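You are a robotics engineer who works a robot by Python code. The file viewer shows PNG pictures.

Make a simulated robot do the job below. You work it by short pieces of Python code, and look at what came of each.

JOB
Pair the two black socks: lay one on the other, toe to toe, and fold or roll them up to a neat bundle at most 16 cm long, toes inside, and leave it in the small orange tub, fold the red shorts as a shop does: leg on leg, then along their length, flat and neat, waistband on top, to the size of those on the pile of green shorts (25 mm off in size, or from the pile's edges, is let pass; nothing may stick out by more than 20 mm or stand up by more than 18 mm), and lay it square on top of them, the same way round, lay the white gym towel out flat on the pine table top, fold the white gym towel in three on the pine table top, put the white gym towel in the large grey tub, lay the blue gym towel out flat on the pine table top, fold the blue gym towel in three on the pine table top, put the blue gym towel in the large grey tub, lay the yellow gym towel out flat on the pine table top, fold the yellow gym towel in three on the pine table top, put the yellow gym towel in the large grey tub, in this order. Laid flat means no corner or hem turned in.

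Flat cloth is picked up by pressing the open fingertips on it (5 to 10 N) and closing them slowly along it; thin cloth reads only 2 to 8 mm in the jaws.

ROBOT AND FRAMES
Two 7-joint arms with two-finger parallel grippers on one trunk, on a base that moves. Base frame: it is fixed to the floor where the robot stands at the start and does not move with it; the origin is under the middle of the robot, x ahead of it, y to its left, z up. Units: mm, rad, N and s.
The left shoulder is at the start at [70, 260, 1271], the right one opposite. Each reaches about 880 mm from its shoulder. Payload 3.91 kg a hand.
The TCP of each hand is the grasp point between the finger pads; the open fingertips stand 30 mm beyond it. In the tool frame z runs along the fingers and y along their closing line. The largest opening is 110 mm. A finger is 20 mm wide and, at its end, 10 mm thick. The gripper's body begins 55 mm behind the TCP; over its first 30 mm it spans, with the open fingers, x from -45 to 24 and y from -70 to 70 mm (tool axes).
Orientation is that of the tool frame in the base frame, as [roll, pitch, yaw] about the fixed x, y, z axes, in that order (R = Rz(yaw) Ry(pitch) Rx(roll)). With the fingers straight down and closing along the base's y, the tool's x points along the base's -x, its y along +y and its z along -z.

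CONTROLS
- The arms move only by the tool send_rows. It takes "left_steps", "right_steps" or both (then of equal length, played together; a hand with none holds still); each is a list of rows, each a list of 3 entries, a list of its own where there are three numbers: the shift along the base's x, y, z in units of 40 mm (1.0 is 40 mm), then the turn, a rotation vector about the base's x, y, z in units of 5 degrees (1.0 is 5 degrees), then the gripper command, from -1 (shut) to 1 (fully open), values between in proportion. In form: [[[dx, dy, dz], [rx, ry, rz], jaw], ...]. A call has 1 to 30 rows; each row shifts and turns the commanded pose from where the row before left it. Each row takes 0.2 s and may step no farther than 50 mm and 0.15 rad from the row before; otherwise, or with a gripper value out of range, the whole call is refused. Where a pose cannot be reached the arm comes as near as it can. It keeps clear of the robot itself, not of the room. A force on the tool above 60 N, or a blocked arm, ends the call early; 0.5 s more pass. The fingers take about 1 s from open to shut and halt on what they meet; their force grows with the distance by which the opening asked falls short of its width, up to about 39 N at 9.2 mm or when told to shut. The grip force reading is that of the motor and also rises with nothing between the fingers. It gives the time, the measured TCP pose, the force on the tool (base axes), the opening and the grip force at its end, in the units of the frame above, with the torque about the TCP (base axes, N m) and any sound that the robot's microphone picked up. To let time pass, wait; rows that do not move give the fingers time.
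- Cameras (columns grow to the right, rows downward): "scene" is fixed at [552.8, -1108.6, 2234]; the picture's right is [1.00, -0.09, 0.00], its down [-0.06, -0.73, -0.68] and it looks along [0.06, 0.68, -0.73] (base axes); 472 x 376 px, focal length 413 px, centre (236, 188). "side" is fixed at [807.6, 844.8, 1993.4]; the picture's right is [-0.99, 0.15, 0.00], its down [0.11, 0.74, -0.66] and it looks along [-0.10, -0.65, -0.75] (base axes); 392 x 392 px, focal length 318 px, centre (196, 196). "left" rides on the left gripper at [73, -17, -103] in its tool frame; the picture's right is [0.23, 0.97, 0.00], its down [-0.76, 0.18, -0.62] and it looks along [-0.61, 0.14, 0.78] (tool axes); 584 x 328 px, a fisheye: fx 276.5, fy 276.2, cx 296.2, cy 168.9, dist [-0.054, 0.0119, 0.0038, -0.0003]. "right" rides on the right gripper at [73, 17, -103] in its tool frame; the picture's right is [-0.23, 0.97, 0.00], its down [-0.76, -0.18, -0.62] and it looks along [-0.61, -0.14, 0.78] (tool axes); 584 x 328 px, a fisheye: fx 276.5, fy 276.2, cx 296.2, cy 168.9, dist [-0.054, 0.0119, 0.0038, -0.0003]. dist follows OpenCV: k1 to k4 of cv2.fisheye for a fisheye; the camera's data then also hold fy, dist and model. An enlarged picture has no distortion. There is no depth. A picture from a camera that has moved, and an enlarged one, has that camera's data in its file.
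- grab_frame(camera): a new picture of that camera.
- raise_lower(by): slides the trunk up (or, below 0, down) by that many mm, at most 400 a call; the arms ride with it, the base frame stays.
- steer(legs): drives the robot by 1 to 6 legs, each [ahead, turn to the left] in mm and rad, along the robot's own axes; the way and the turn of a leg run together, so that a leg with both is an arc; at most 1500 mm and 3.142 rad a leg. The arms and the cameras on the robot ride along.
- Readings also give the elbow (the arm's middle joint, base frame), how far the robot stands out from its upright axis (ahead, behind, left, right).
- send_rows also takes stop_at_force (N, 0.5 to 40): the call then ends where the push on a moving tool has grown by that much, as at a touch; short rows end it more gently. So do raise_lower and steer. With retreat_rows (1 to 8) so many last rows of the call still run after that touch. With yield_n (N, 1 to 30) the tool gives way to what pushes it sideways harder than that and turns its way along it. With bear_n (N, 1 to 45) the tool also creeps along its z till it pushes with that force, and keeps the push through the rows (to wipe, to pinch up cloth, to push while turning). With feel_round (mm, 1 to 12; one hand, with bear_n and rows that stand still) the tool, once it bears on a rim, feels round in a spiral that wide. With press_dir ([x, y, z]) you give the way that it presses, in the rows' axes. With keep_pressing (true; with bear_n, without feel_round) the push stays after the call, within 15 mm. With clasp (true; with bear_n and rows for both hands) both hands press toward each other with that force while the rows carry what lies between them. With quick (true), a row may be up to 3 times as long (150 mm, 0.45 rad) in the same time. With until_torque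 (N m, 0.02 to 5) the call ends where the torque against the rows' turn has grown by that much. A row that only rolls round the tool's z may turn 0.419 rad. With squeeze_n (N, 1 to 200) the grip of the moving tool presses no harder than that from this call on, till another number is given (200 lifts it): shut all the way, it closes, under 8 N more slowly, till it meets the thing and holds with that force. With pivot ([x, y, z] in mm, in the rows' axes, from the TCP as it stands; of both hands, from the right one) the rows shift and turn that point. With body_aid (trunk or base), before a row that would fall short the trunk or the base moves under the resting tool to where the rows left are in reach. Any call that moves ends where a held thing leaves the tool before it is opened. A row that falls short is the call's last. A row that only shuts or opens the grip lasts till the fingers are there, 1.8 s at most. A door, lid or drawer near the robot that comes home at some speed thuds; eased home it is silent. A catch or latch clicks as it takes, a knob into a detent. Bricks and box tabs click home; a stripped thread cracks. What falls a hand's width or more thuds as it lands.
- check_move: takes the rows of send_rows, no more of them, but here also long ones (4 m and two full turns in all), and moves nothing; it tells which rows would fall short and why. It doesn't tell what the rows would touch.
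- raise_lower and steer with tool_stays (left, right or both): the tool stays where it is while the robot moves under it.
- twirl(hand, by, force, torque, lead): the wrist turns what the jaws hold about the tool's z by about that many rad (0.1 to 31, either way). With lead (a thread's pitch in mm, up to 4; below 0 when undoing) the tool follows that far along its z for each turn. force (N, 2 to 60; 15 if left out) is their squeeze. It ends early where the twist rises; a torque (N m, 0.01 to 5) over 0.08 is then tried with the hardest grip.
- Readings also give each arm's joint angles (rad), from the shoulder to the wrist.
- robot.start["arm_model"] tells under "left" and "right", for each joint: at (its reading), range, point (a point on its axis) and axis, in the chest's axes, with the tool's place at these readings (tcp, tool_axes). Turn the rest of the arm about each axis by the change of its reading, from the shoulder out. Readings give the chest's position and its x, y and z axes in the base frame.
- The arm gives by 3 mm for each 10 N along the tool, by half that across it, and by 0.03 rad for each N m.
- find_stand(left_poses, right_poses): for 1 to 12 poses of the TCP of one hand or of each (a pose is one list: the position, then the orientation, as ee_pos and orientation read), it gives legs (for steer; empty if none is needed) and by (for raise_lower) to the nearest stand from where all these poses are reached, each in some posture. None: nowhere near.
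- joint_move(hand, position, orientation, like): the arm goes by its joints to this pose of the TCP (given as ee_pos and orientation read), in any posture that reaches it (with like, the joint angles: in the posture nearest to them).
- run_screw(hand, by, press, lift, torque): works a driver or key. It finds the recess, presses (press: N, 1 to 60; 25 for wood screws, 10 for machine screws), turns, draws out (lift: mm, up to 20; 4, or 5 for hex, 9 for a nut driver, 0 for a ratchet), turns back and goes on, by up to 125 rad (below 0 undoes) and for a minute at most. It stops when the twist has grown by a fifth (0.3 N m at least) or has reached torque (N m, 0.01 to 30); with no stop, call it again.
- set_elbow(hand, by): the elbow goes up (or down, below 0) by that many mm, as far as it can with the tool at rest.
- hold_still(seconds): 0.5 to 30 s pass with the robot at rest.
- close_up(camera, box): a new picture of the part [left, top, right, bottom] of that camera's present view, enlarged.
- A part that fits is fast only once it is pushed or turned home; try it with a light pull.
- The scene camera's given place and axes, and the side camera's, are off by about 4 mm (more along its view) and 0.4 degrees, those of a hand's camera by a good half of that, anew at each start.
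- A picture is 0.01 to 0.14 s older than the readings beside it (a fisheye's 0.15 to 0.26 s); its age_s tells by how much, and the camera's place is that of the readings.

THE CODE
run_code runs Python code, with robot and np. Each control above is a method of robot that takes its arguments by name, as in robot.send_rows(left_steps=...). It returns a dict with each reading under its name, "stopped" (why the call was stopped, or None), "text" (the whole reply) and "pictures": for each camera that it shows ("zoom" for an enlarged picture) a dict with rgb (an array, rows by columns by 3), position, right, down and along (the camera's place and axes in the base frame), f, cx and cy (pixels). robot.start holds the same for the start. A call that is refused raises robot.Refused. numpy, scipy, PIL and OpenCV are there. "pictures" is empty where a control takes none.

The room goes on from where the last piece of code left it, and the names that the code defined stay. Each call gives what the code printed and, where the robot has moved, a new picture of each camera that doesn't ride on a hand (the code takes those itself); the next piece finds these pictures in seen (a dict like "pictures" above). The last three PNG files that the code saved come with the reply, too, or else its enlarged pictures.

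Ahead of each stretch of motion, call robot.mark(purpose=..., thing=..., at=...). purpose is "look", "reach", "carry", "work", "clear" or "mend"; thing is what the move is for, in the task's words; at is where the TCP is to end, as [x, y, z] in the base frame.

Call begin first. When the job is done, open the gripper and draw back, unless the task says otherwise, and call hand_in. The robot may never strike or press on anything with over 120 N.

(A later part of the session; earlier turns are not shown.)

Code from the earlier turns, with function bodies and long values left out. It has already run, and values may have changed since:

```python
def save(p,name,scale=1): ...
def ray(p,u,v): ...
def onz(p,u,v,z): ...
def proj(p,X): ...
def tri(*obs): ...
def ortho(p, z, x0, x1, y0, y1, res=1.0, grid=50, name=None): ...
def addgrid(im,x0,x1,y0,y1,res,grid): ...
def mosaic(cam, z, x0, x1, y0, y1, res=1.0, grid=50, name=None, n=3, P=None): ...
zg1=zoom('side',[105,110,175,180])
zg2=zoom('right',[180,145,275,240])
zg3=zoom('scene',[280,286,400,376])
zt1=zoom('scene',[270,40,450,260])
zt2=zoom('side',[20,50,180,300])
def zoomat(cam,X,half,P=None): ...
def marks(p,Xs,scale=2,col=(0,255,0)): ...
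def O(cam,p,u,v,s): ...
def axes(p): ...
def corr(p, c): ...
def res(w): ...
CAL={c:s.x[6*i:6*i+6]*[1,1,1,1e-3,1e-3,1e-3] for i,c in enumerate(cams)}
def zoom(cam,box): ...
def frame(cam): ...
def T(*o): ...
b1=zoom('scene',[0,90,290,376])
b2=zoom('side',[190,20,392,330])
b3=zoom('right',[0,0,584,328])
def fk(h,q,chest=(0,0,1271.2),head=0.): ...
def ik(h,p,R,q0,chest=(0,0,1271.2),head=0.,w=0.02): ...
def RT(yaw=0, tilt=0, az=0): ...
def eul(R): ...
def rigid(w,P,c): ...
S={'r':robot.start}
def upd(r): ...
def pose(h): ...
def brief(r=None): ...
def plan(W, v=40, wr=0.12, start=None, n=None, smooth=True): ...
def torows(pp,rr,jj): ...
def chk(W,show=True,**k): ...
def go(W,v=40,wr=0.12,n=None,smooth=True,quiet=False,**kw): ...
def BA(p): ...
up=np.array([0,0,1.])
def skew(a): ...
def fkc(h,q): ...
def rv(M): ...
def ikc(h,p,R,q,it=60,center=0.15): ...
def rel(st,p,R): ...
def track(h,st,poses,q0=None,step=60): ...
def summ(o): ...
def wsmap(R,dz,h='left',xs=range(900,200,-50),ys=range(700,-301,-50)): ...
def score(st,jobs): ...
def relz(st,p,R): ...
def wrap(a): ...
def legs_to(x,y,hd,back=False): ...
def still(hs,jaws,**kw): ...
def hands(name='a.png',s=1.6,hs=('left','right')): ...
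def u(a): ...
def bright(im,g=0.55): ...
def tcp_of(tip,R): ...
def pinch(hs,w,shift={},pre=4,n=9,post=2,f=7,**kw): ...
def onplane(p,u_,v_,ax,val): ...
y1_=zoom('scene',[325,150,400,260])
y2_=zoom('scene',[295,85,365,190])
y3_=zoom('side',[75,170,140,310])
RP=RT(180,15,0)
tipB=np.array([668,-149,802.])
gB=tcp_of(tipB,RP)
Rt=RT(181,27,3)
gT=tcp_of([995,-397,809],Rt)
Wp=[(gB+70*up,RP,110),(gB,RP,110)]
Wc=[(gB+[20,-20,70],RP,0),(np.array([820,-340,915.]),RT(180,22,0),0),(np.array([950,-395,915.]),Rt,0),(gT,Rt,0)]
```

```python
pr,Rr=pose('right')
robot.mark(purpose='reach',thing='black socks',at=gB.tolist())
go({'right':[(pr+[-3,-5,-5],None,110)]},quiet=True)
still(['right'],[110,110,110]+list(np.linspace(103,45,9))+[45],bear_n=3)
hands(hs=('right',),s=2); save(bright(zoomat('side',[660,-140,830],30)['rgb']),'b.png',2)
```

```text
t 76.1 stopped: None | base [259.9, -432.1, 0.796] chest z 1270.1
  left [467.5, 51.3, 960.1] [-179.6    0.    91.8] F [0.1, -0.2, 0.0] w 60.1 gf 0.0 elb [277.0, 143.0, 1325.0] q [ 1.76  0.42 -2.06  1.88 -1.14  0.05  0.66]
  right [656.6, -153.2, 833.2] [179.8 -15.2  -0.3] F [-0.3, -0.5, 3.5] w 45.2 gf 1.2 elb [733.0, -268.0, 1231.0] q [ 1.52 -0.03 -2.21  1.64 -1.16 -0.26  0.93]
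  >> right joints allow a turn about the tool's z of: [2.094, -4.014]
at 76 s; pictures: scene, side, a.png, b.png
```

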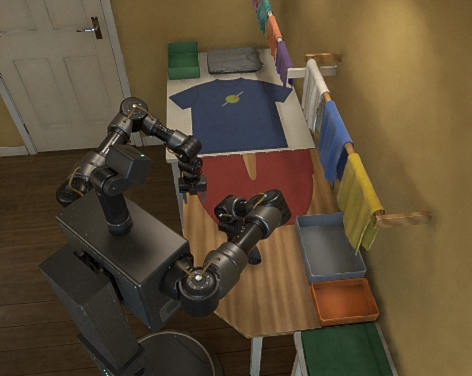

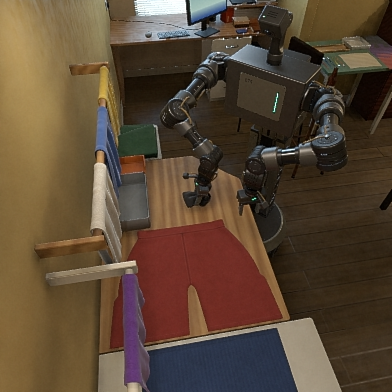

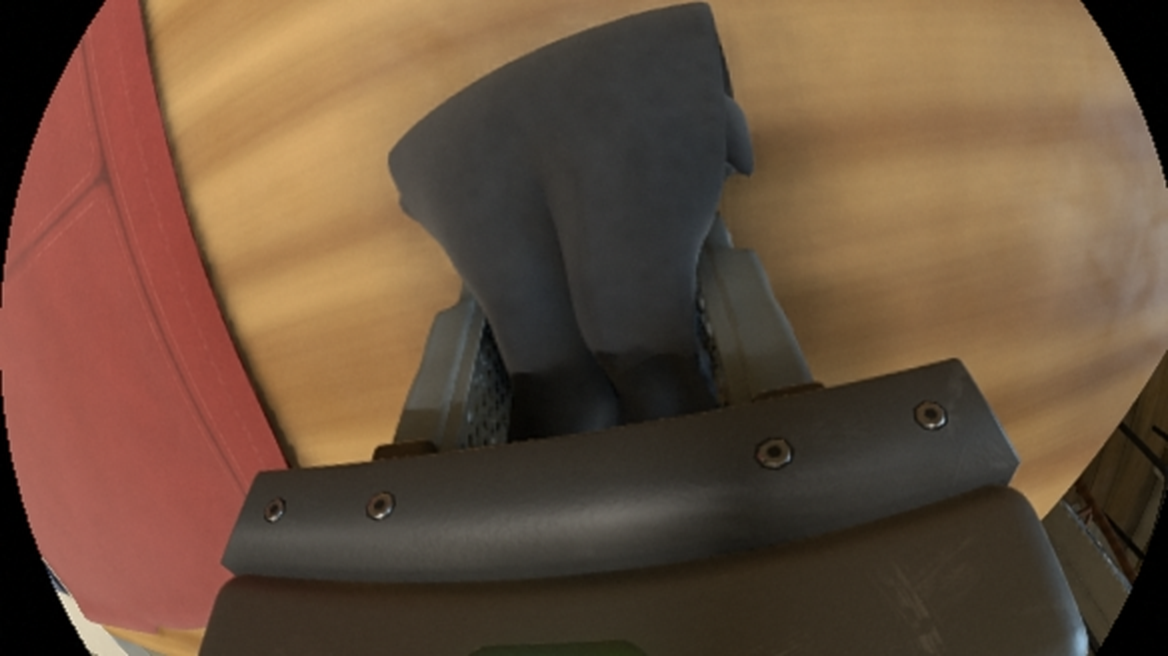

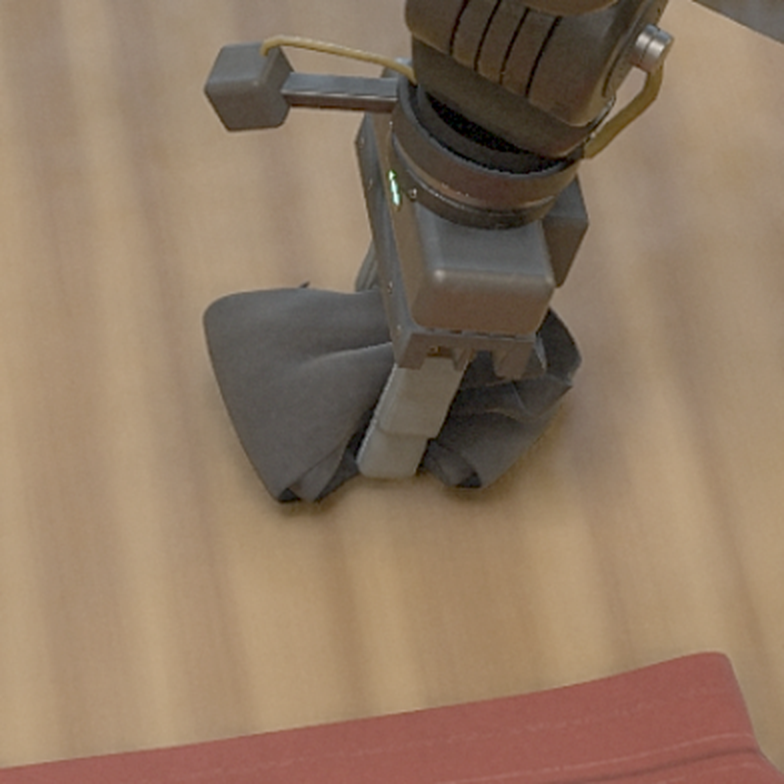

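```python
pr,Rr=pose('right')
robot.mark(purpose='carry',thing='black socks',at=gT.tolist())
go({'right':[(pr,None,38),(pr+[3,-8,45],None,38),(np.array([720,-260,925.]),RT(180,18,0),38)]},n=[2,3,5])
hands(hs=('right',),s=2); save(bright(zoomat('side',[720,-260,890],30)['rgb']),'b.png',2)
```

```text
t 79.1 stopped: None | base [259.9, -432.1, 0.796] chest z 1271.2
  left [468.0, 51.1, 960.2] [-179.5    0.    91.8] F [-0.1, -0.4, 0.2] w 60.1 gf 0.0 elb [277.0, 143.0, 1325.0] q [ 1.76  0.42 -2.06  1.88 -1.14  0.05  0.66]
  right [720.1, -260.5, 925.1] [-1.795e+02 -1.780e+01  1.000e-01] F [-0.3, -0.4, -0.1] w 37.7 gf 0.8 elb [810.0, -352.0, 1311.0] q [ 1.73  0.27 -2.2   2.14 -1.26 -0.34  1.07]
  >> right joints allow a turn about the tool's z of: [1.92, -4.014]
  off: {'right': [0.1, -0.5, 0.1]} 10 rows
at 79 s; pictures: scene, side, a.png, b.png
```

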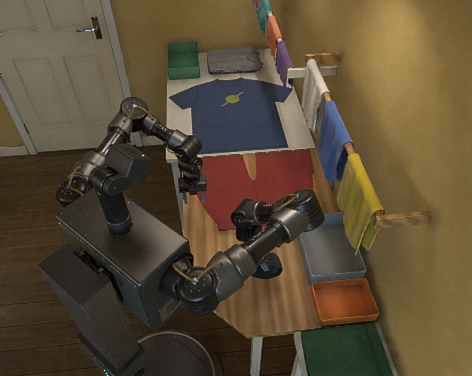

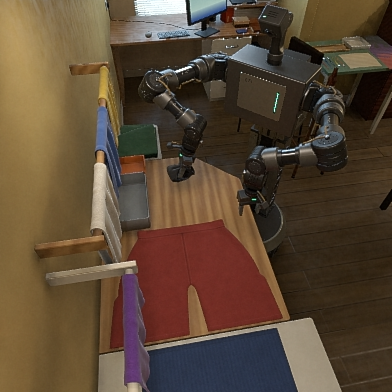

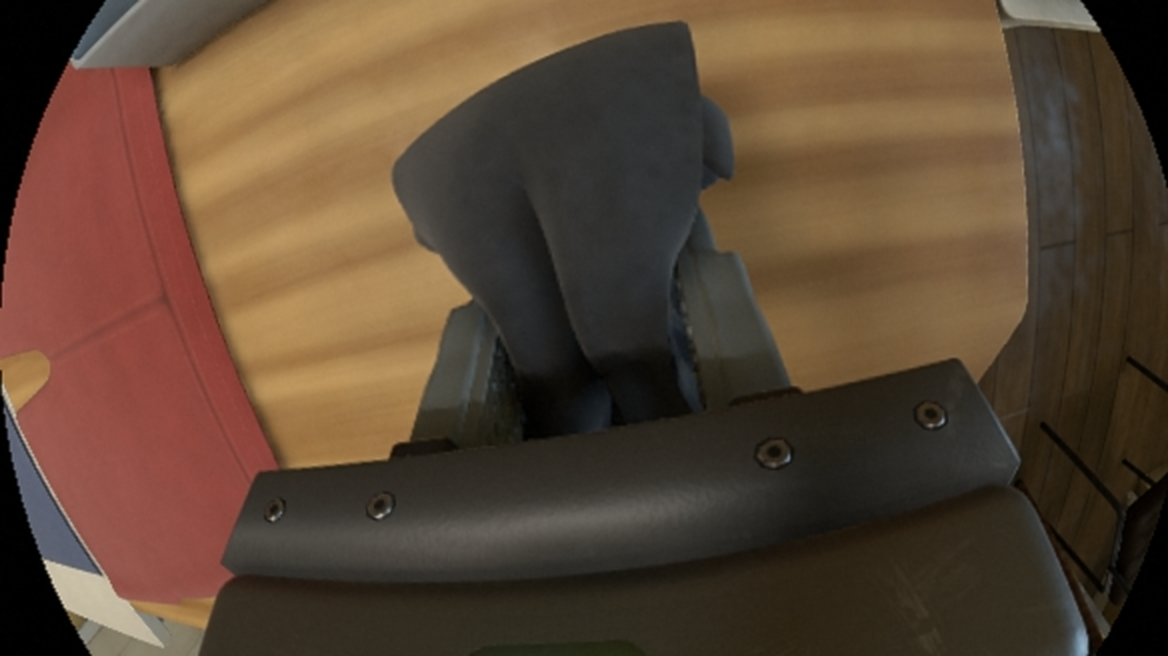

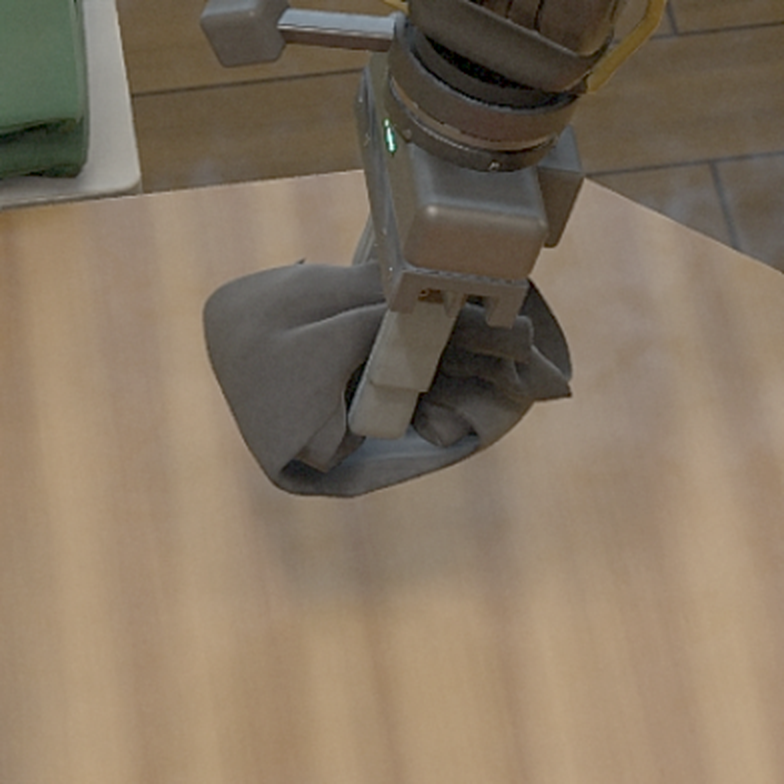

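```python
Rt=RT(181,26,3); gT=tcp_of([1008,-396,816],Rt)
Wc=[(np.array([820,-378,932.]),RT(180,22,0),38),(np.array([950,-396,922.]),Rt,38),(gT+[-6,0,40],Rt,38),(gT,Rt,38)]
r=chk({'right':Wc})
robot.mark(purpose='carry',thing='black socks',at=gT.tolist())
go({'right':Wc},v=[28,28,20,14])
hands(hs=('right',),s=2); save(bright(zoomat('scene',[1000,-396,850],42)['rgb']),'b.png',2)
```

```text
12 rows: every row is in reach
t 83.2 stopped: None | base [259.9, -432.1, 0.796] chest z 1267.5
  left [467.8, 51.4, 960.0] [-179.5    0.    91.8] F [0.0, 0.1, -0.2] w 60.1 gf 0.1 elb [276.0, 143.0, 1324.0] q [ 1.77  0.42 -2.06  1.89 -1.14  0.06  0.66]
  right [994.3, -396.1, 842.2] [-179.5  -26.1    0.9] F [0.1, -0.5, 0.6] w 37.7 gf 0.6 elb [873.0, -589.0, 1230.0] q [ 1.48  0.93 -2.14  1.6  -0.86 -0.52 -0.15]
  >> right joints allow a turn about the tool's z of: [3.316, -2.967]
  off: {'right': [-0.6, 0.6, -0.8]} 17 rows
at 83 s; pictures: scene, side, a.png, b.png
```

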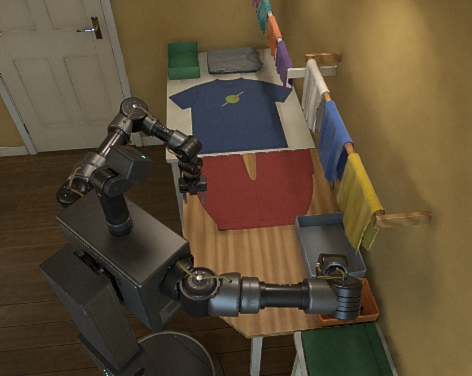

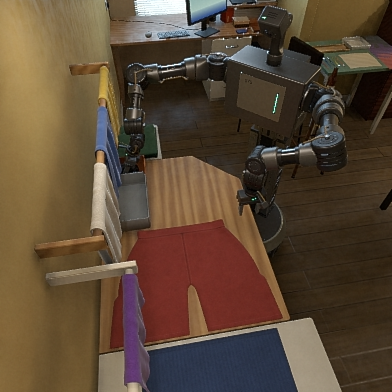

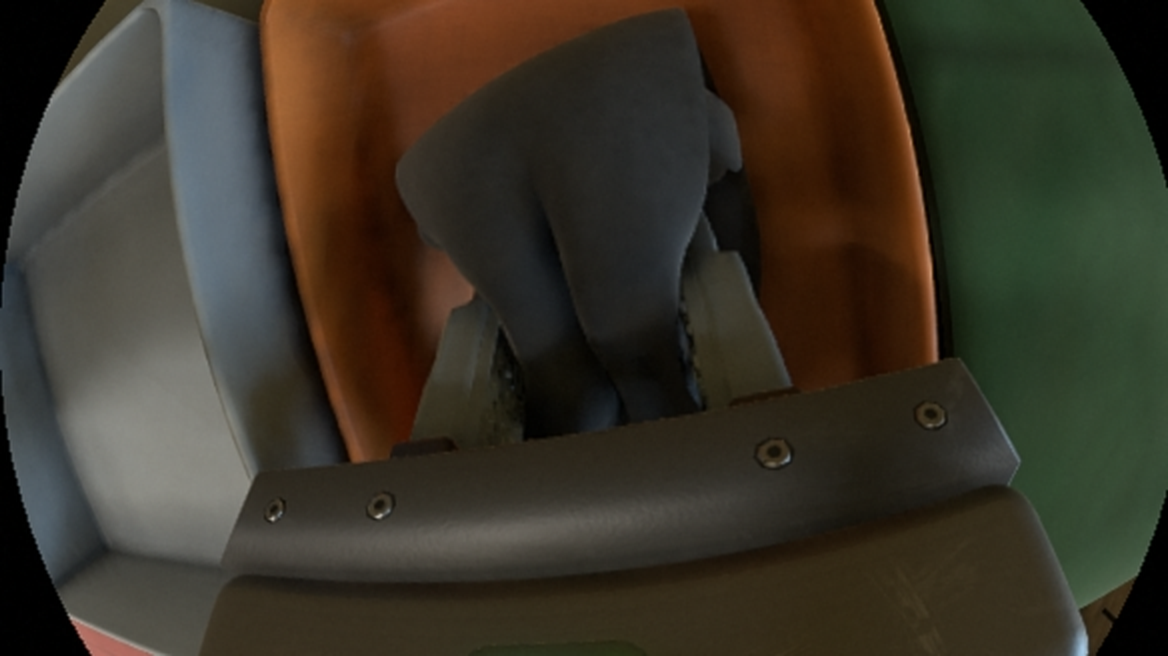

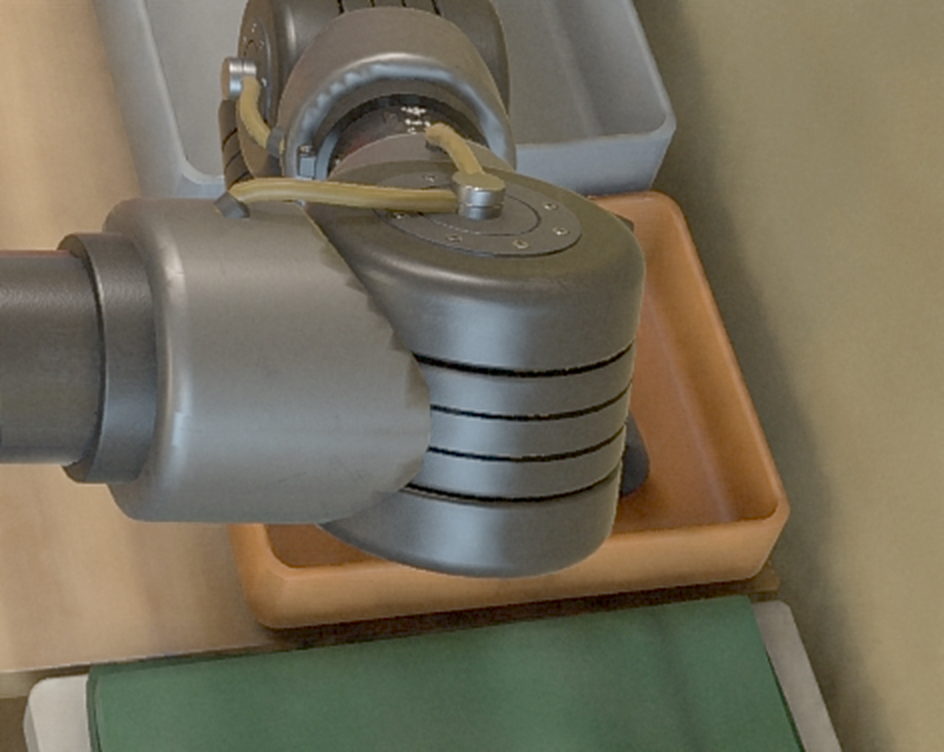

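```python
pr,Rr=pose('right')
robot.mark(purpose='clear',thing='black socks',at=[880,-420,960])
go({'right':[(pr+[0,0,-3],None,45),(pr+[0,0,-3],None,98),(pr+[-28,0,60],None,98),(np.array([880,-420,965.]),RT(181,26,3),98)]},n=[1,5,3,3])
hands(hs=('right',),s=2); save(bright(zoomat('right',[1000,-396,820],70)['rgb']),'b.png',1.6); save(bright(zoomat('scene',[1000,-396,830],36)['rgb']),'c.png',2)
```

```text
t 91.4 stopped: None | base [259.9, -432.1, 0.796] chest z 1271.4
  left [467.5, 51.5, 960.1] [-179.6    0.    91.8] F [-0.3, -0.6, -0.5] w 60.1 gf 0.0 elb [277.0, 143.0, 1325.0] q [ 1.76  0.42 -2.06  1.88 -1.14  0.05  0.66]
  right [880.2, -420.1, 966.0] [-178.7  -26.     0.8] F [0.0, -0.2, 0.1] w 97.5 gf 0.1 elb [871.0, -612.0, 1306.0] q [ 1.8   1.   -2.17  2.24 -1.35 -0.57  0.45]
  >> right joints allow a turn about the tool's z of: [2.443, -3.316]
  off: {'right': [0.2, -0.1, 1.0]} 12 rows
Traceback (most recent call last):
  File "code50", line 4, in <module>
    hands(hs=('right',),s=2); save(bright(zoomat('right',[1000,-396,820],70)['rgb']),'b.png',1.6); save(bright(zoomat('scene',[1000,-396,830],36)['rgb']),'c.png',2)
                                          ~~~~~~^^^^^^^^^^^^^^^^^^^^^^^^^^^^
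  File "code8", line 3, in zoomat
    P=P or frame(cam); u,v=proj(P,X)[0]; return zoom(cam,[u-half,v-half,u+half,v+half])
                                                ~~~~^^^^^^^^^^^^^^^^^^^^^^^^^^^^^^^^^^^
  File "code11", line 1, in zoom
    def zoom(cam,box): return corr(robot.close_up(camera=cam,box=[float(b) for b in box])['pictures']['zoom'],CAL[cam])
                                   ~~~~~~~~~~~~~~^^^^^^^^^^^^^^^^^^^^^^^^^^^^^^^^^^^^^^^^
Refused: -50.78090437995601 is not a number from 0 to 328
at 91 s; pictures: scene, side, a.png
```

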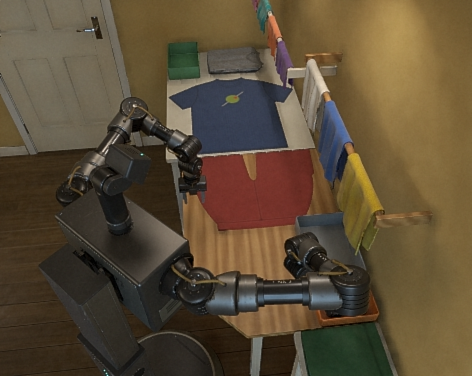

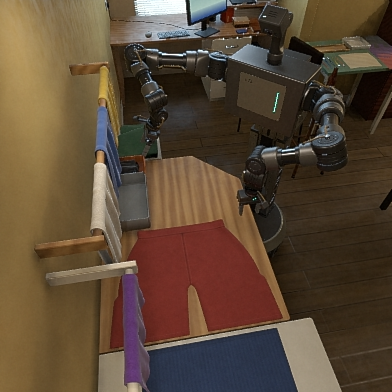

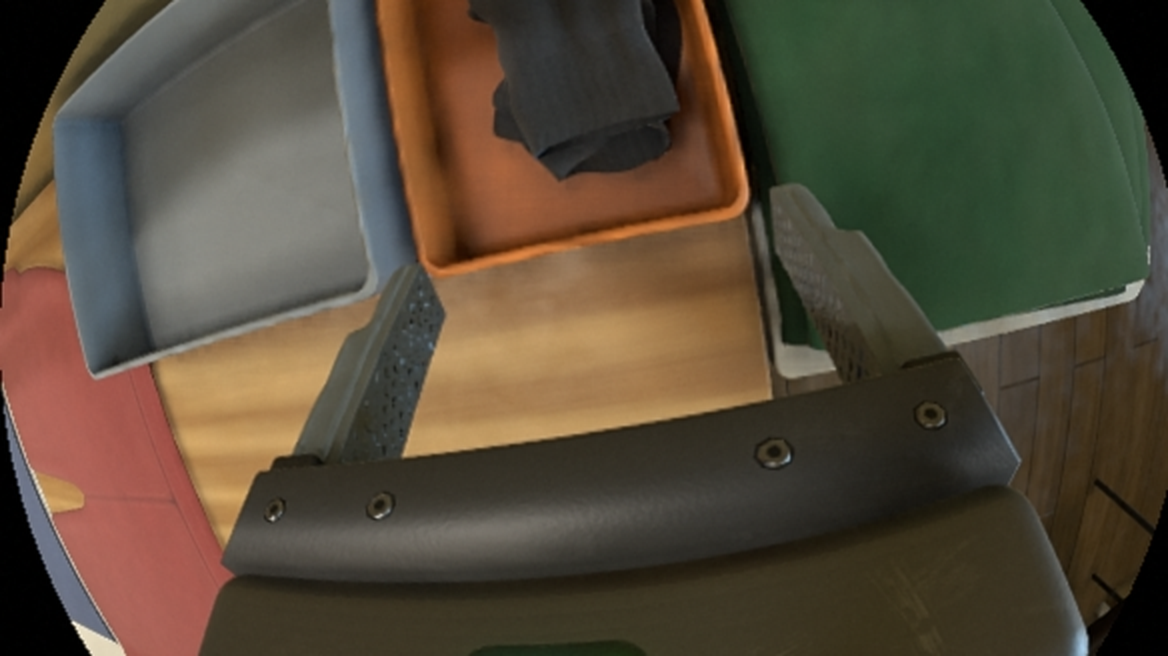

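```python
def zoomat(cam,X,half,P=None):
    P=P or frame(cam); h,w=P['rgb'].shape[:2]; u_,v_=proj(P,X)[0]
    u_=np.clip(u_,half,w-half); v_=np.clip(v_,half,h-half); return zoom(cam,[u_-half,v_-half,u_+half,v_+half])
Zs=zoom('right',[200,0,380,110]); save(bright(Zs['rgb']),'a.png',1.6)
Zg=zoom('right',[370,0,584,190]); save(bright(Zg['rgb'],.7),'b.png',1.6)
Zg2=zoomat('side',[1000,-396,820],26); save(bright(Zg2['rgb']),'c.png',2)
```

```text
at 91 s; pictures: a.png, b.png, c.png
```

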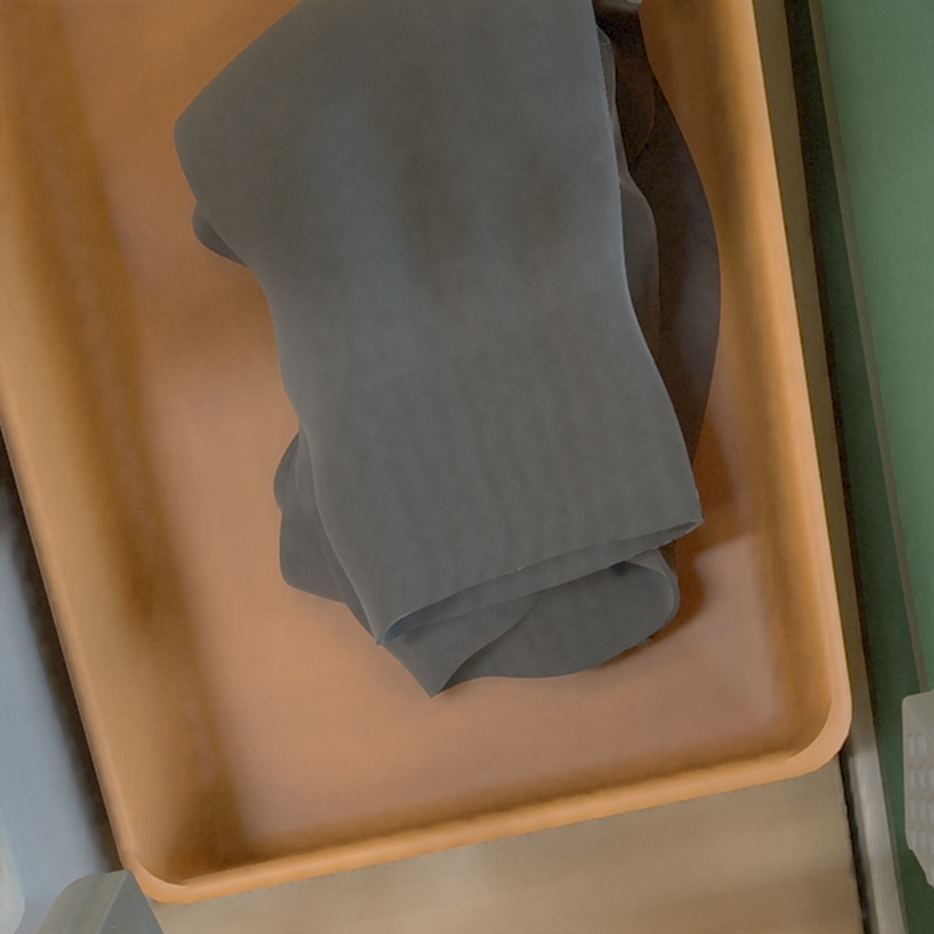

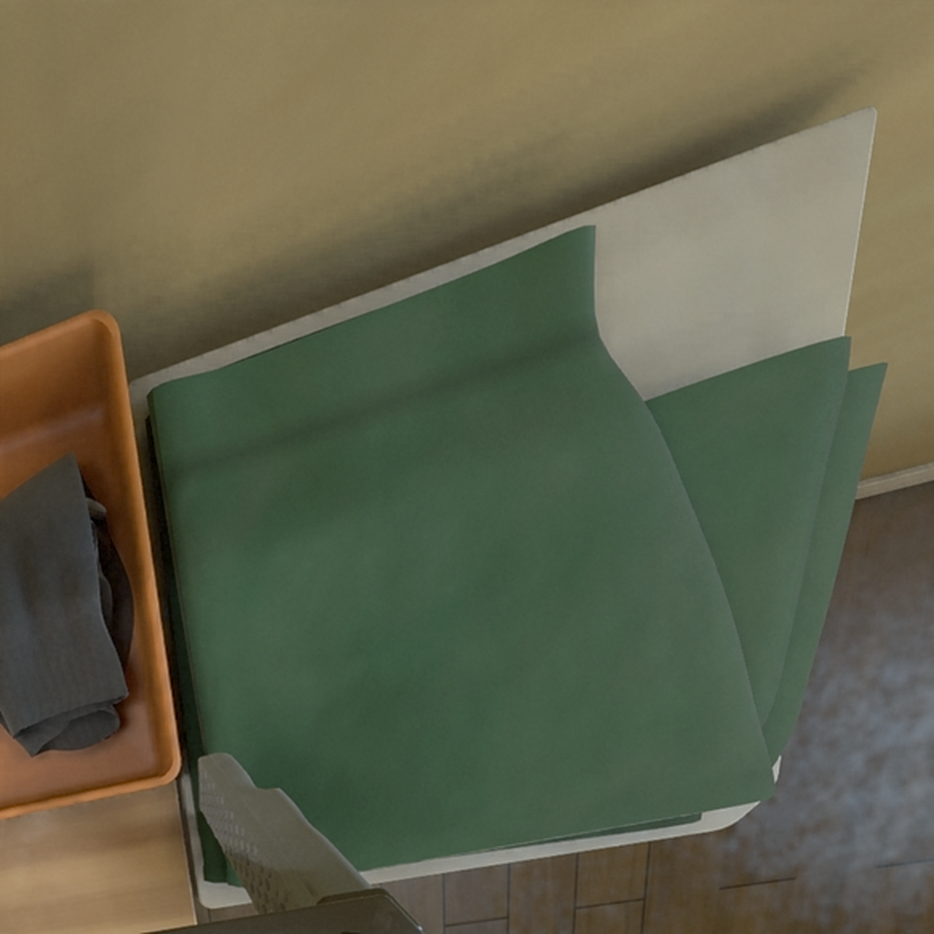

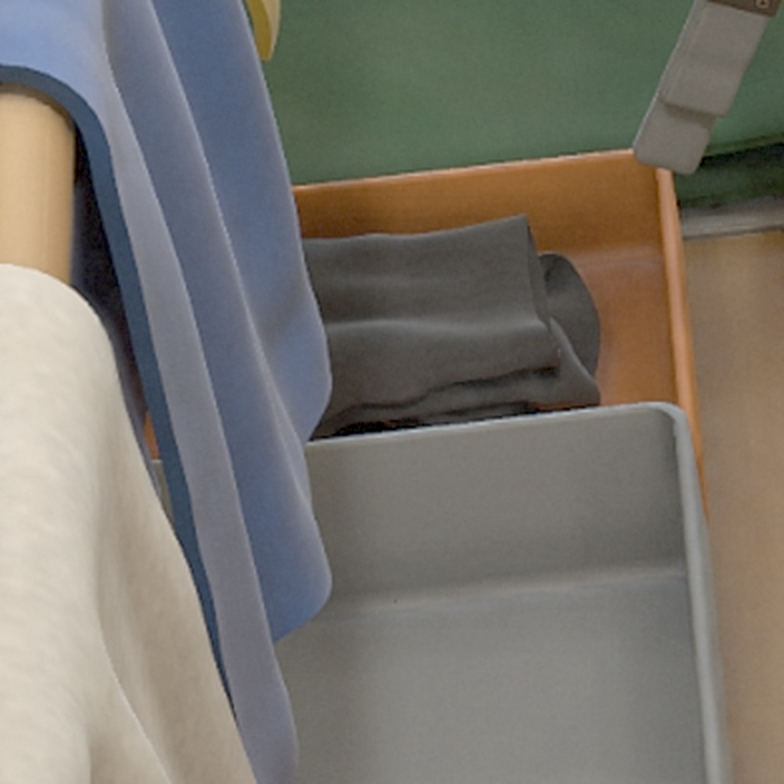

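```python
zg1c=corr(zg1,CAL['side']); zg2c=corr(zg2,CAL['right']); zg3c=corr(zg3,CAL['scene'])
def t2(*o): 
    X,e=tri(*[(p,a/s,b/s) for p,a,b,s in o]); return X.round(0),np.round(e,1)
print('top: waist outer corner',t2((Zg,595,226,1.6),(zg2c,478,744,1.7)))
print('top: waist seam corner',t2((Zg,152,389,1.6),(zg2c,836,678,1.7),(zg3c,745,331,2)))
print('top: fold outer corner',t2((Zg,773,795,1.6),(zg1c,676,200,2.5)))
print('top: hem outer',t2((Zg,850,337,1.6),(zg1c,213,240,2.5),(zg2c,229,683,1.7)))
print('low: hem outer',t2((Zg,887,363,1.6),(zg1c,243,217,2.5)))
print('stool far -y',t2((Zg,874,108,1.6),(zg2c,281,772,1.7)))
print('cross',t2((Zg,646,401,1.6),(zg2c,367,657,1.7)))
ortho(Zg,828,780,1140,-860,-440,res=0.4,grid=20,name='a.png');
```

```text
top: waist outer corner (array([1077., -665.,  845.]), array([0.5, 0.5]))
top: waist seam corner (array([1090., -490.,  827.]), array([3.9, 1.5, 2.4]))
top: fold outer corner (array([ 832., -754.,  843.]), array([2.4, 2.4]))
top: hem outer (array([1028., -780.,  823.]), array([4.7, 3.4, 1.5]))
low: hem outer (array([1025., -846.,  786.]), array([0.6, 0.6]))
stool far -y (array([1110., -795.,  810.]), array([0.7, 0.7]))
cross (array([1016., -697.,  835.]), array([0.5, 0.5]))
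at 91 s; pictures: a.png
```

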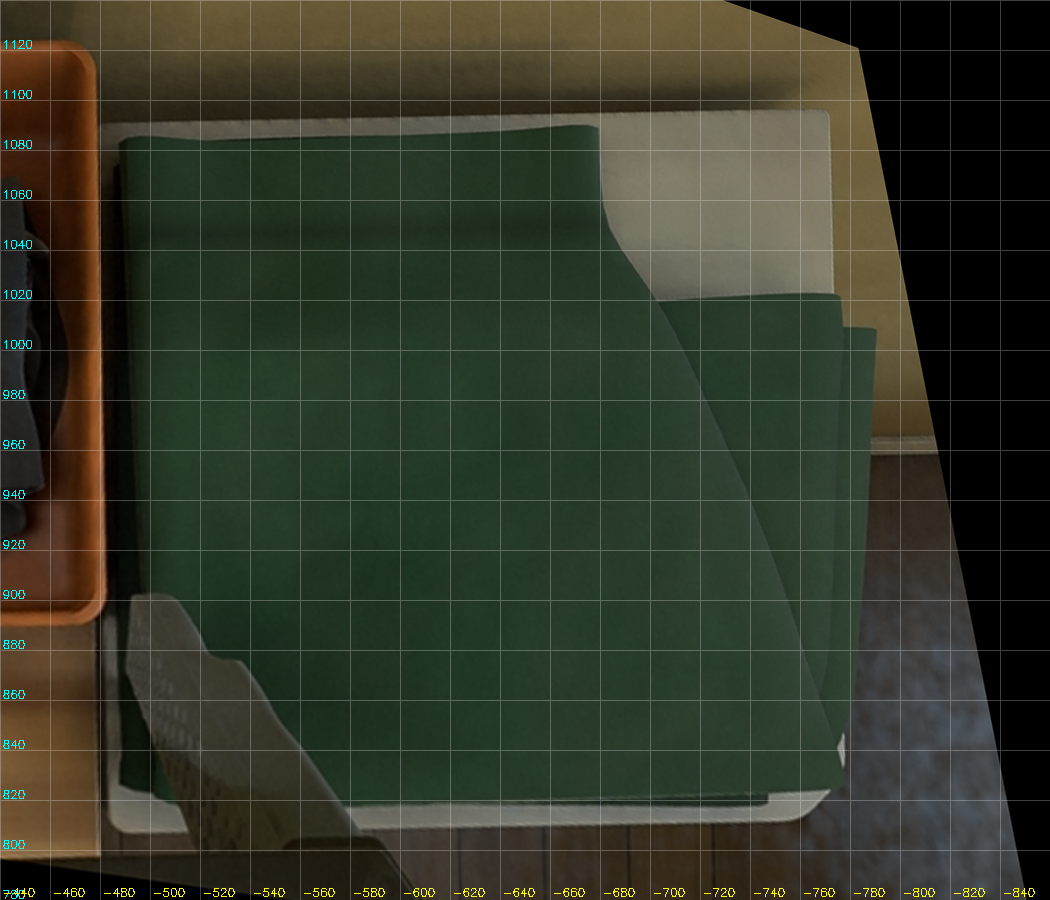

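```python
print('wood bracket +y wall end',T(('scene',zt1,624,57,2.5),('side',zt2,148,829,2.7)))
print('white bracket wall end',T(('scene',zt1,603,112,2.5),('side',zt2,196,947,2.7)))
p1=zoom('scene',[255,20,325,100]); p2=zoom('side',[95,255,185,392]); save(p1,'a.png',2.2); save(p2,'b.png',2.5)
mosaic('side',803,380,1140,-80,520,res=0.65,name='c.png',n=2,grid=25);
```

```text
wood bracket +y wall end (array([1109.,  408., 1379.]), array([1.9, 1.9]))
white bracket wall end (array([1108.,  437., 1303.]), array([0.2, 0.2]))
at 91 s; pictures: a.png, b.png, c.png
```

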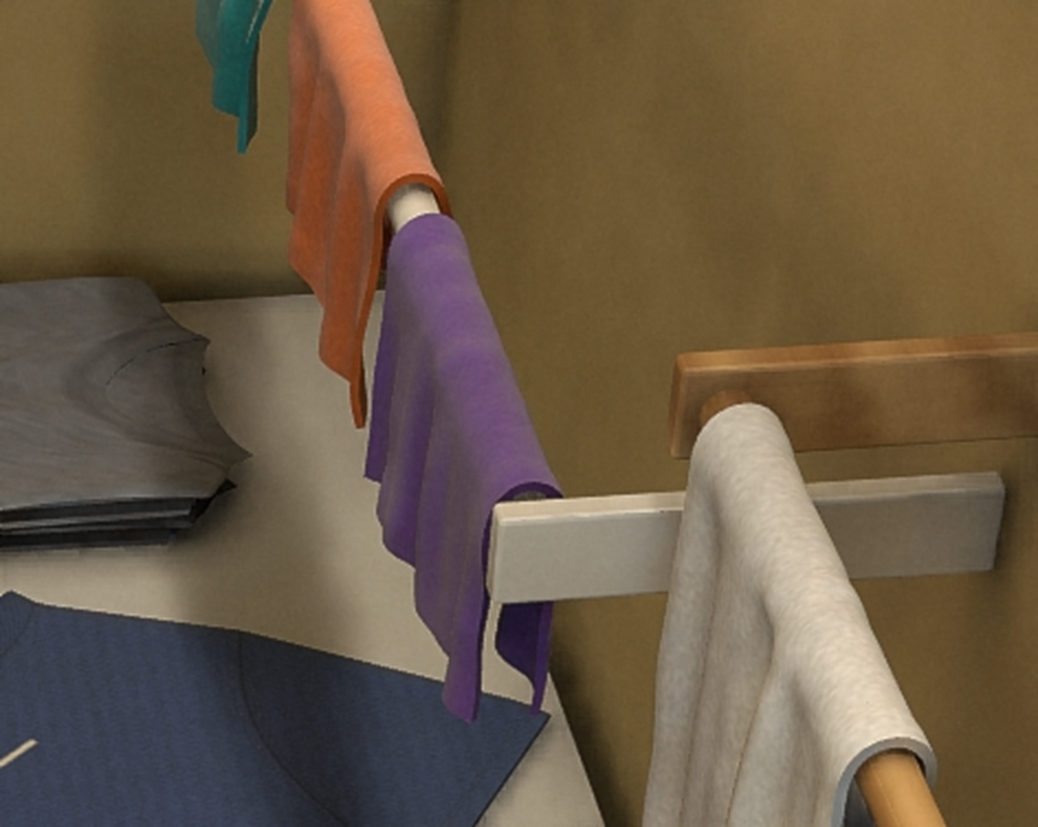

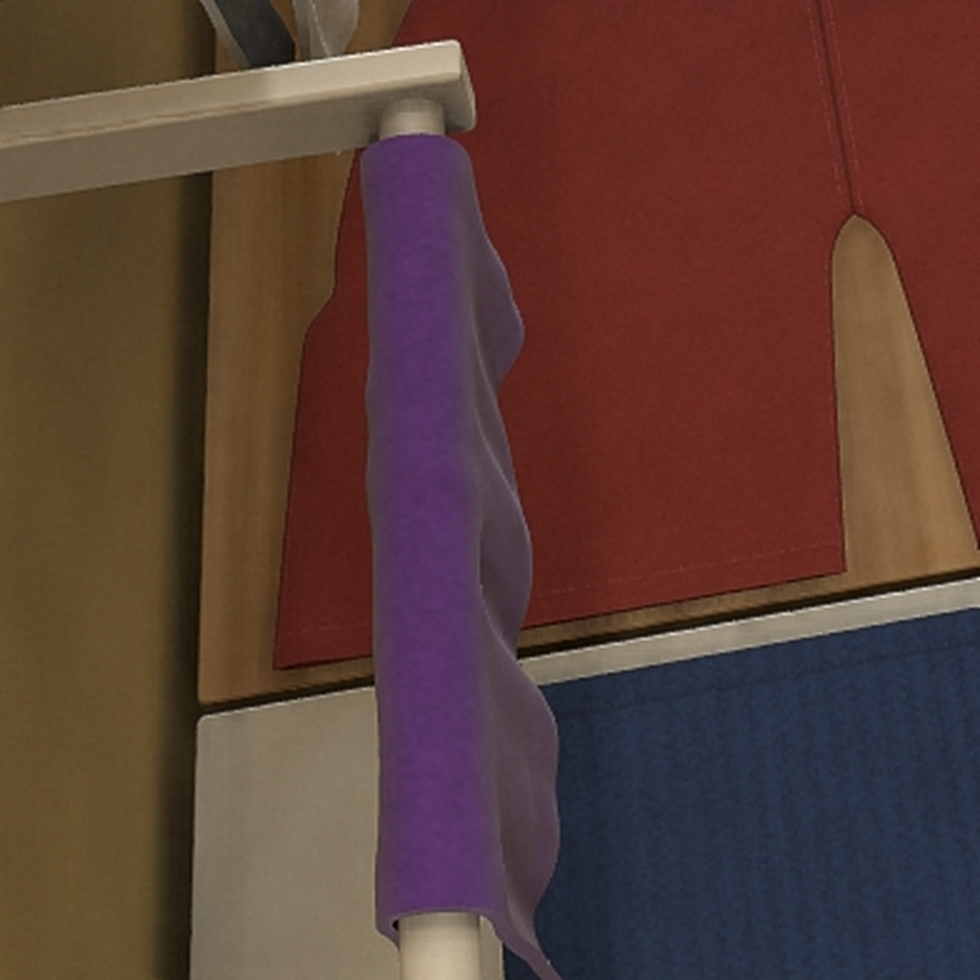

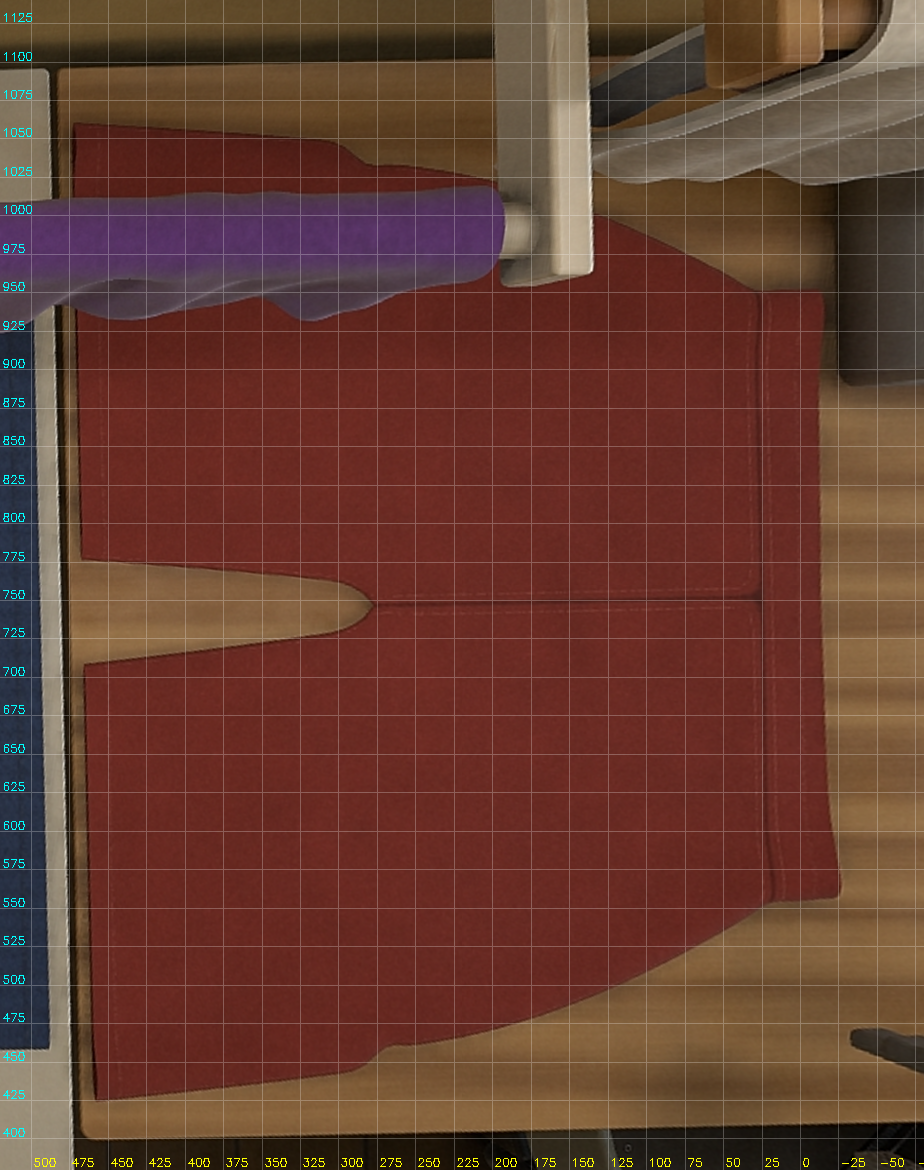

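```python
print('purple corner',onplane(p1,472/2.2,720/2.2,1,472).round(),onplane(p1,535/2.2,712/2.2,1,472).round(), tri((p1,530/2.2,484/2.2),(p2,410/2.5,135/2.5)))
OBS={'white':([950,148,1148],[1005,378,1378]),'blue':([955,-135,1148],[1010,92,1378]),'yellow':([962,-420,1148],[1015,-190,1378]),
'purple':([885,465,1140],[945,700,1305]),'wbr':([895,432,1262],[1110,447,1305]),'br1':([957,396,1338],[1110,412,1382]),'br2':([972,-447,1338],[1130,-430,1382]),'rail':([962,-440,1345],[1005,400,1375])}
def dbox(p,lo,hi): return np.linalg.norm(np.maximum(np.maximum(np.array(lo)-p,p-np.array(hi)),0))
def spheres(pts):
    s=[(pts[3],66),(pts[4],56),(pts[5],52),(pts[6],42)]
    s+=[(pts[3]+(pts[4]-pts[3])*t,45) for t in(.25,.5,.75)]+[(pts[1]+(pts[3]-pts[1])*t,55) for t in(.5,.75)]
    return s
def clear(pts,skip=()):
    best=(999,'')
    for i,(p,r) in enumerate(spheres(pts)):
        for k,(lo,hi) in OBS.items():
            if k not in skip: best=min(best,(round(float(dbox(p,lo,hi)-r)),k+str(i)))
        best=min(best,(round(float(1118-0.0214*p[1]-p[0]-r)),'wall%d'%i))
    return best
hemT=np.array([1029,445,803.]); wbT=np.array([920,10,804.])
out=[]
for x in(330,360):
 for y in(40,100,160):
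  for hd in(0,-0.15,-0.3):
   for z in(1060,1110,1160):
    for ll in(0,20):
      st=(x,y,hd,z); RL=RT(-90,ll,90); RR=RT(90)
      a=track('left',st,[(tcp_of(hemT,RL),RL)])[0]; b=track('right',st,[(tcp_of(wbT,RR),RR)])[0]
      if a['e']<1 and b['e']<1: out.append((min(clear(a['pts'])[0],clear(b['pts'])[0]),st,ll,clear(a['pts']),clear(b['pts']),round(float(a['m'].min()),2),round(float(b['m'].min()),2)))
out.sort(reverse=True)
for o in out[:25]: print(o)
```

```text
purple corner [ 902.  472. 1177.] [ 930.  472. 1179.] (array([ 915.25265016,  462.61769424, 1296.08183781]), [0.0699473685100799, 0.06994736851025171])
(21, (360, 160, 0, 1060), 20, (21, 'white6'), (24, 'blue1'), 0.11, 0.38)
(19, (360, 100, 0, 1060), 20, (19, 'white6'), (28, 'blue1'), 0.11, 0.4)
(19, (360, 40, 0, 1060), 20, (19, 'white6'), (32, 'blue1'), 0.11, 0.36)
(19, (330, 100, 0, 1060), 0, (19, 'white1'), (31, 'blue1'), 0.06, 0.38)
(16, (330, 160, -0.15, 1060), 20, (16, 'white5'), (34, 'blue1'), 0.1, 0.37)
(16, (330, 100, 0, 1110), 0, (16, 'white1'), (24, 'blue1'), 0.1, 0.38)
(16, (330, 40, -0.15, 1060), 20, (16, 'white6'), (46, 'blue1'), 0.09, 0.07)
(15, (330, 100, -0.15, 1060), 20, (15, 'white5'), (38, 'blue1'), 0.1, 0.23)
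(14, (330, 100, 0, 1160), 0, (14, 'white6'), (18, 'blue1'), 0.08, 0.38)
(13, (360, 160, 0, 1110), 20, (13, 'white5'), (18, 'blue1'), 0.13, 0.39)
(13, (360, 40, 0, 1110), 20, (13, 'white5'), (24, 'blue1'), 0.14, 0.36)
(12, (360, 40, 0, 1060), 0, (12, 'white1'), (32, 'blue1'), 0.22, 0.36)
(12, (330, 160, 0, 1060), 0, (12, 'purple5'), (28, 'blue1'), 0.13, 0.37)
(11, (360, 100, 0, 1110), 20, (11, 'white5'), (20, 'blue1'), 0.14, 0.4)
(11, (330, 40, -0.15, 1060), 0, (11, 'white1'), (46, 'blue1'), 0.19, 0.07)
(9, (330, 40, -0.15, 1110), 20, (9, 'white5'), (38, 'blue1'), 0.13, 0.06)
(8, (360, 160, 0, 1160), 20, (8, 'white5'), (12, 'blue1'), 0.15, 0.39)
(8, (360, 40, 0, 1160), 0, (8, 'purple5'), (18, 'blue1'), 0.31, 0.36)
(8, (360, 40, 0, 1110), 0, (8, 'purple5'), (24, 'blue1'), 0.27, 0.36)
(7, (360, 40, 0, 1160), 20, (7, 'white5'), (18, 'blue1'), 0.17, 0.36)
(6, (330, 160, -0.15, 1110), 20, (6, 'white5'), (27, 'blue1'), 0.13, 0.37)
(6, (330, 100, -0.15, 1110), 20, (6, 'white5'), (31, 'blue1'), 0.13, 0.23)
(6, (330, 40, -0.15, 1110), 0, (6, 'purple5'), (38, 'blue1'), 0.25, 0.06)
(5, (360, 100, 0, 1160), 20, (5, 'white5'), (14, 'blue1'), 0.16, 0.4)
(5, (330, 160, 0, 1110), 0, (5, 'purple5'), (21, 'blue1'), 0.17, 0.38)
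at 91 s; pictures: none, as the robot has not moved
```

```python
print('column front +y',t2((b1,352,632,2.5),(b2,822,886,2.7)))
print('column front -y',t2((b1,335,760,2.5),(b2,778,780,2.7)))
print('chest top front -y',t2((b1,240,276,2.5),(b2,860,230,2.7)))
print('chest low front -y',t2((b1,314,447,2.5),(b2,799,420,2.7)))
for uu,vv in[(205,505),(108,517)]: print('column top',onplane(b1,uu/2.5,vv/2.5,1,-85).round())
print('table leg +y',onplane(b1,600/2.5,440/2.5,1,440).round(), onz(b3,697/2,389/2,0).round(), onz(b3,713/2,365/2,0).round())
```

```text
column front +y (array([-53., 103., 268.]), array([2.4, 2.4]))
column front -y (array([ -57., -114.,  260.]), array([1.9, 1.9]))
chest top front -y (array([ 128., -177., 1352.]), array([0.4, 0.4]))
chest low front -y (array([ 126., -169., 1087.]), array([2.2, 2.2]))
column top [-64. -85. 887.]
column top [-183.  -85.  877.]
table leg +y [352. 440. 304.] [440. 425.   0.] [361. 497.   0.]
at 91 s; pictures: none, as the robot has not moved
```

```python
def cl_x(y): return 751.5-0.0161*y
def arcpt(y,rad,ang,slack=1.0,z0=804):
    a=np.radians(ang); return np.array([cl_x(y)+rad*np.cos(a)*(1 if ang<30 or ang>150 else slack),y-0.0161*rad*(1-np.cos(a)),z0+rad*np.sin(a)*slack])
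def foldposes(angs,leans,sl):
    L=[];Rr=[]
    for a,l,s_ in zip(angs,leans,sl):
        RL=RT(-90,l,0); RR=RT(90,l,0)
        L.append((tcp_of(arcpt(445,263,a,s_),RL),RL)); Rr.append((tcp_of(arcpt(10,147,a,s_),RR),RR))
    return L,Rr
st1=(350,90,0,1110); st2=(70,90,0,1110)
L0=[(np.array([800,420,880.]),RT(-90,15,0)),(tcp_of([950,445,822],RT(-90,14,0)),RT(-90,14,0)),(tcp_of(hemT,RT(-90)),RT(-90))]
R0_=[(np.array([790,-20,880.]),RT(90,10,0)),(tcp_of([880,10,825],RT(90,6,0)),RT(90,6,0)),(tcp_of(wbT,RT(90)),RT(90))]
L1,R1=foldposes([0,12,30,55,80],[0,28,45,45,40],[1,.8,.85,.95,.98])
L2,R2_=foldposes([80,110,140,165,177],[40,35,32,32,32],[.98,.98,.95,.95,1])
for h,A,B in(('left',L0+L1,L2),('right',R0_+R1,R2_)):
    o=track(h,st1,A); o+=track(h,st2,B,o[-1]['q'])
    for x,(p,_) in zip(o,A+B): print(h,p.round(),'e',round(x['e']),'m',x['m'].min().round(2),x['m'].argmin()+1,clear(x['pts']),x['pts'][3].round())
```

```text
left [800. 420. 880.] e 0 m 0.21 4 (92, 'purple1') [ 657.  627. 1216.]
left [943. 445. 851.] e 0 m 0.32 5 (-21, 'purple1') [ 707.  589. 1179.]
left [1029.  445.  833.] e 0 m 0.28 5 (-1, 'purple5') [ 785.  447. 1145.]
left [1007.  445.  834.] e 0 m 0.29 5 (-23, 'purple5') [ 773.  481. 1159.]
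left [988. 445. 874.] e 0 m 0.39 5 (-27, 'purple1') [ 698.  602. 1168.]
left [917. 444. 937.] e 0 m 0.34 4 (66, 'purple1') [ 632.  658. 1175.]
left [ 866.  443. 1030.] e 0 m 0.16 4 (75, 'purple3') [ 590.  658. 1253.]
left [ 770.  442. 1081.] e 18 m 0.0 1 (148, 'purple3') [ 489.  632. 1355.]
left [ 770.  442. 1081.] e 0 m 0.4 5 (161, 'purple3') [ 404.  571. 1271.]
left [ 639.  439. 1071.] e 0 m 0.28 5 (282, 'purple3') [ 336.  619. 1293.]
left [537. 438. 990.] e 0 m 0.09 4 (380, 'purple3') [ 313.  651. 1264.]
left [474. 437. 894.] e 36 m 0.0 3 (428, 'purple1') [ 328.  650. 1247.]
left [466. 437. 843.] e 25 m 0.0 3 (436, 'purple1') [ 348.  654. 1201.]
right [790. -20. 880.] e 0 m 0.32 4 (134, 'yellow0') [ 762. -218. 1267.]
right [877.  10. 855.] e 0 m 0.42 5 (66, 'blue1') [ 781. -192. 1223.]
right [920.  10. 834.] e 0 m 0.4 5 (22, 'blue1') [ 790. -171. 1193.]
right [898.  10. 834.] e 0 m 0.4 5 (37, 'blue1') [ 789. -181. 1197.]
right [881.  10. 855.] e 0 m 0.37 5 (113, 'blue0') [ 782. -181. 1225.]
right [838.  10. 888.] e 0 m 0.23 2 (137, 'blue0') [ 752.  -81. 1271.]
right [810.   9. 940.] e 0 m 0.1 4 (179, 'blue0') [ 710.  -69. 1333.]
right [757.   8. 969.] e 3 m 0.0 2 (251, 'blue3') [ 579.   -3. 1411.]
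right [757.   8. 969.] e 0 m 0.4 5 (253, 'blue3') [ 493. -194. 1246.]
right [685.   7. 964.] e 0 m 0.38 5 (313, 'blue3') [ 478. -198. 1281.]
right [628.   6. 919.] e 0 m 0.38 5 (372, 'blue3') [ 482. -191. 1273.]
right [593.   5. 866.] e 0 m 0.35 5 (393, 'blue0') [ 497. -173. 1238.]
right [589.   5. 837.] e 0 m 0.34 5 (385, 'blue0') [ 506. -170. 1211.]
at 91 s; pictures: none, as the robot has not moved
```

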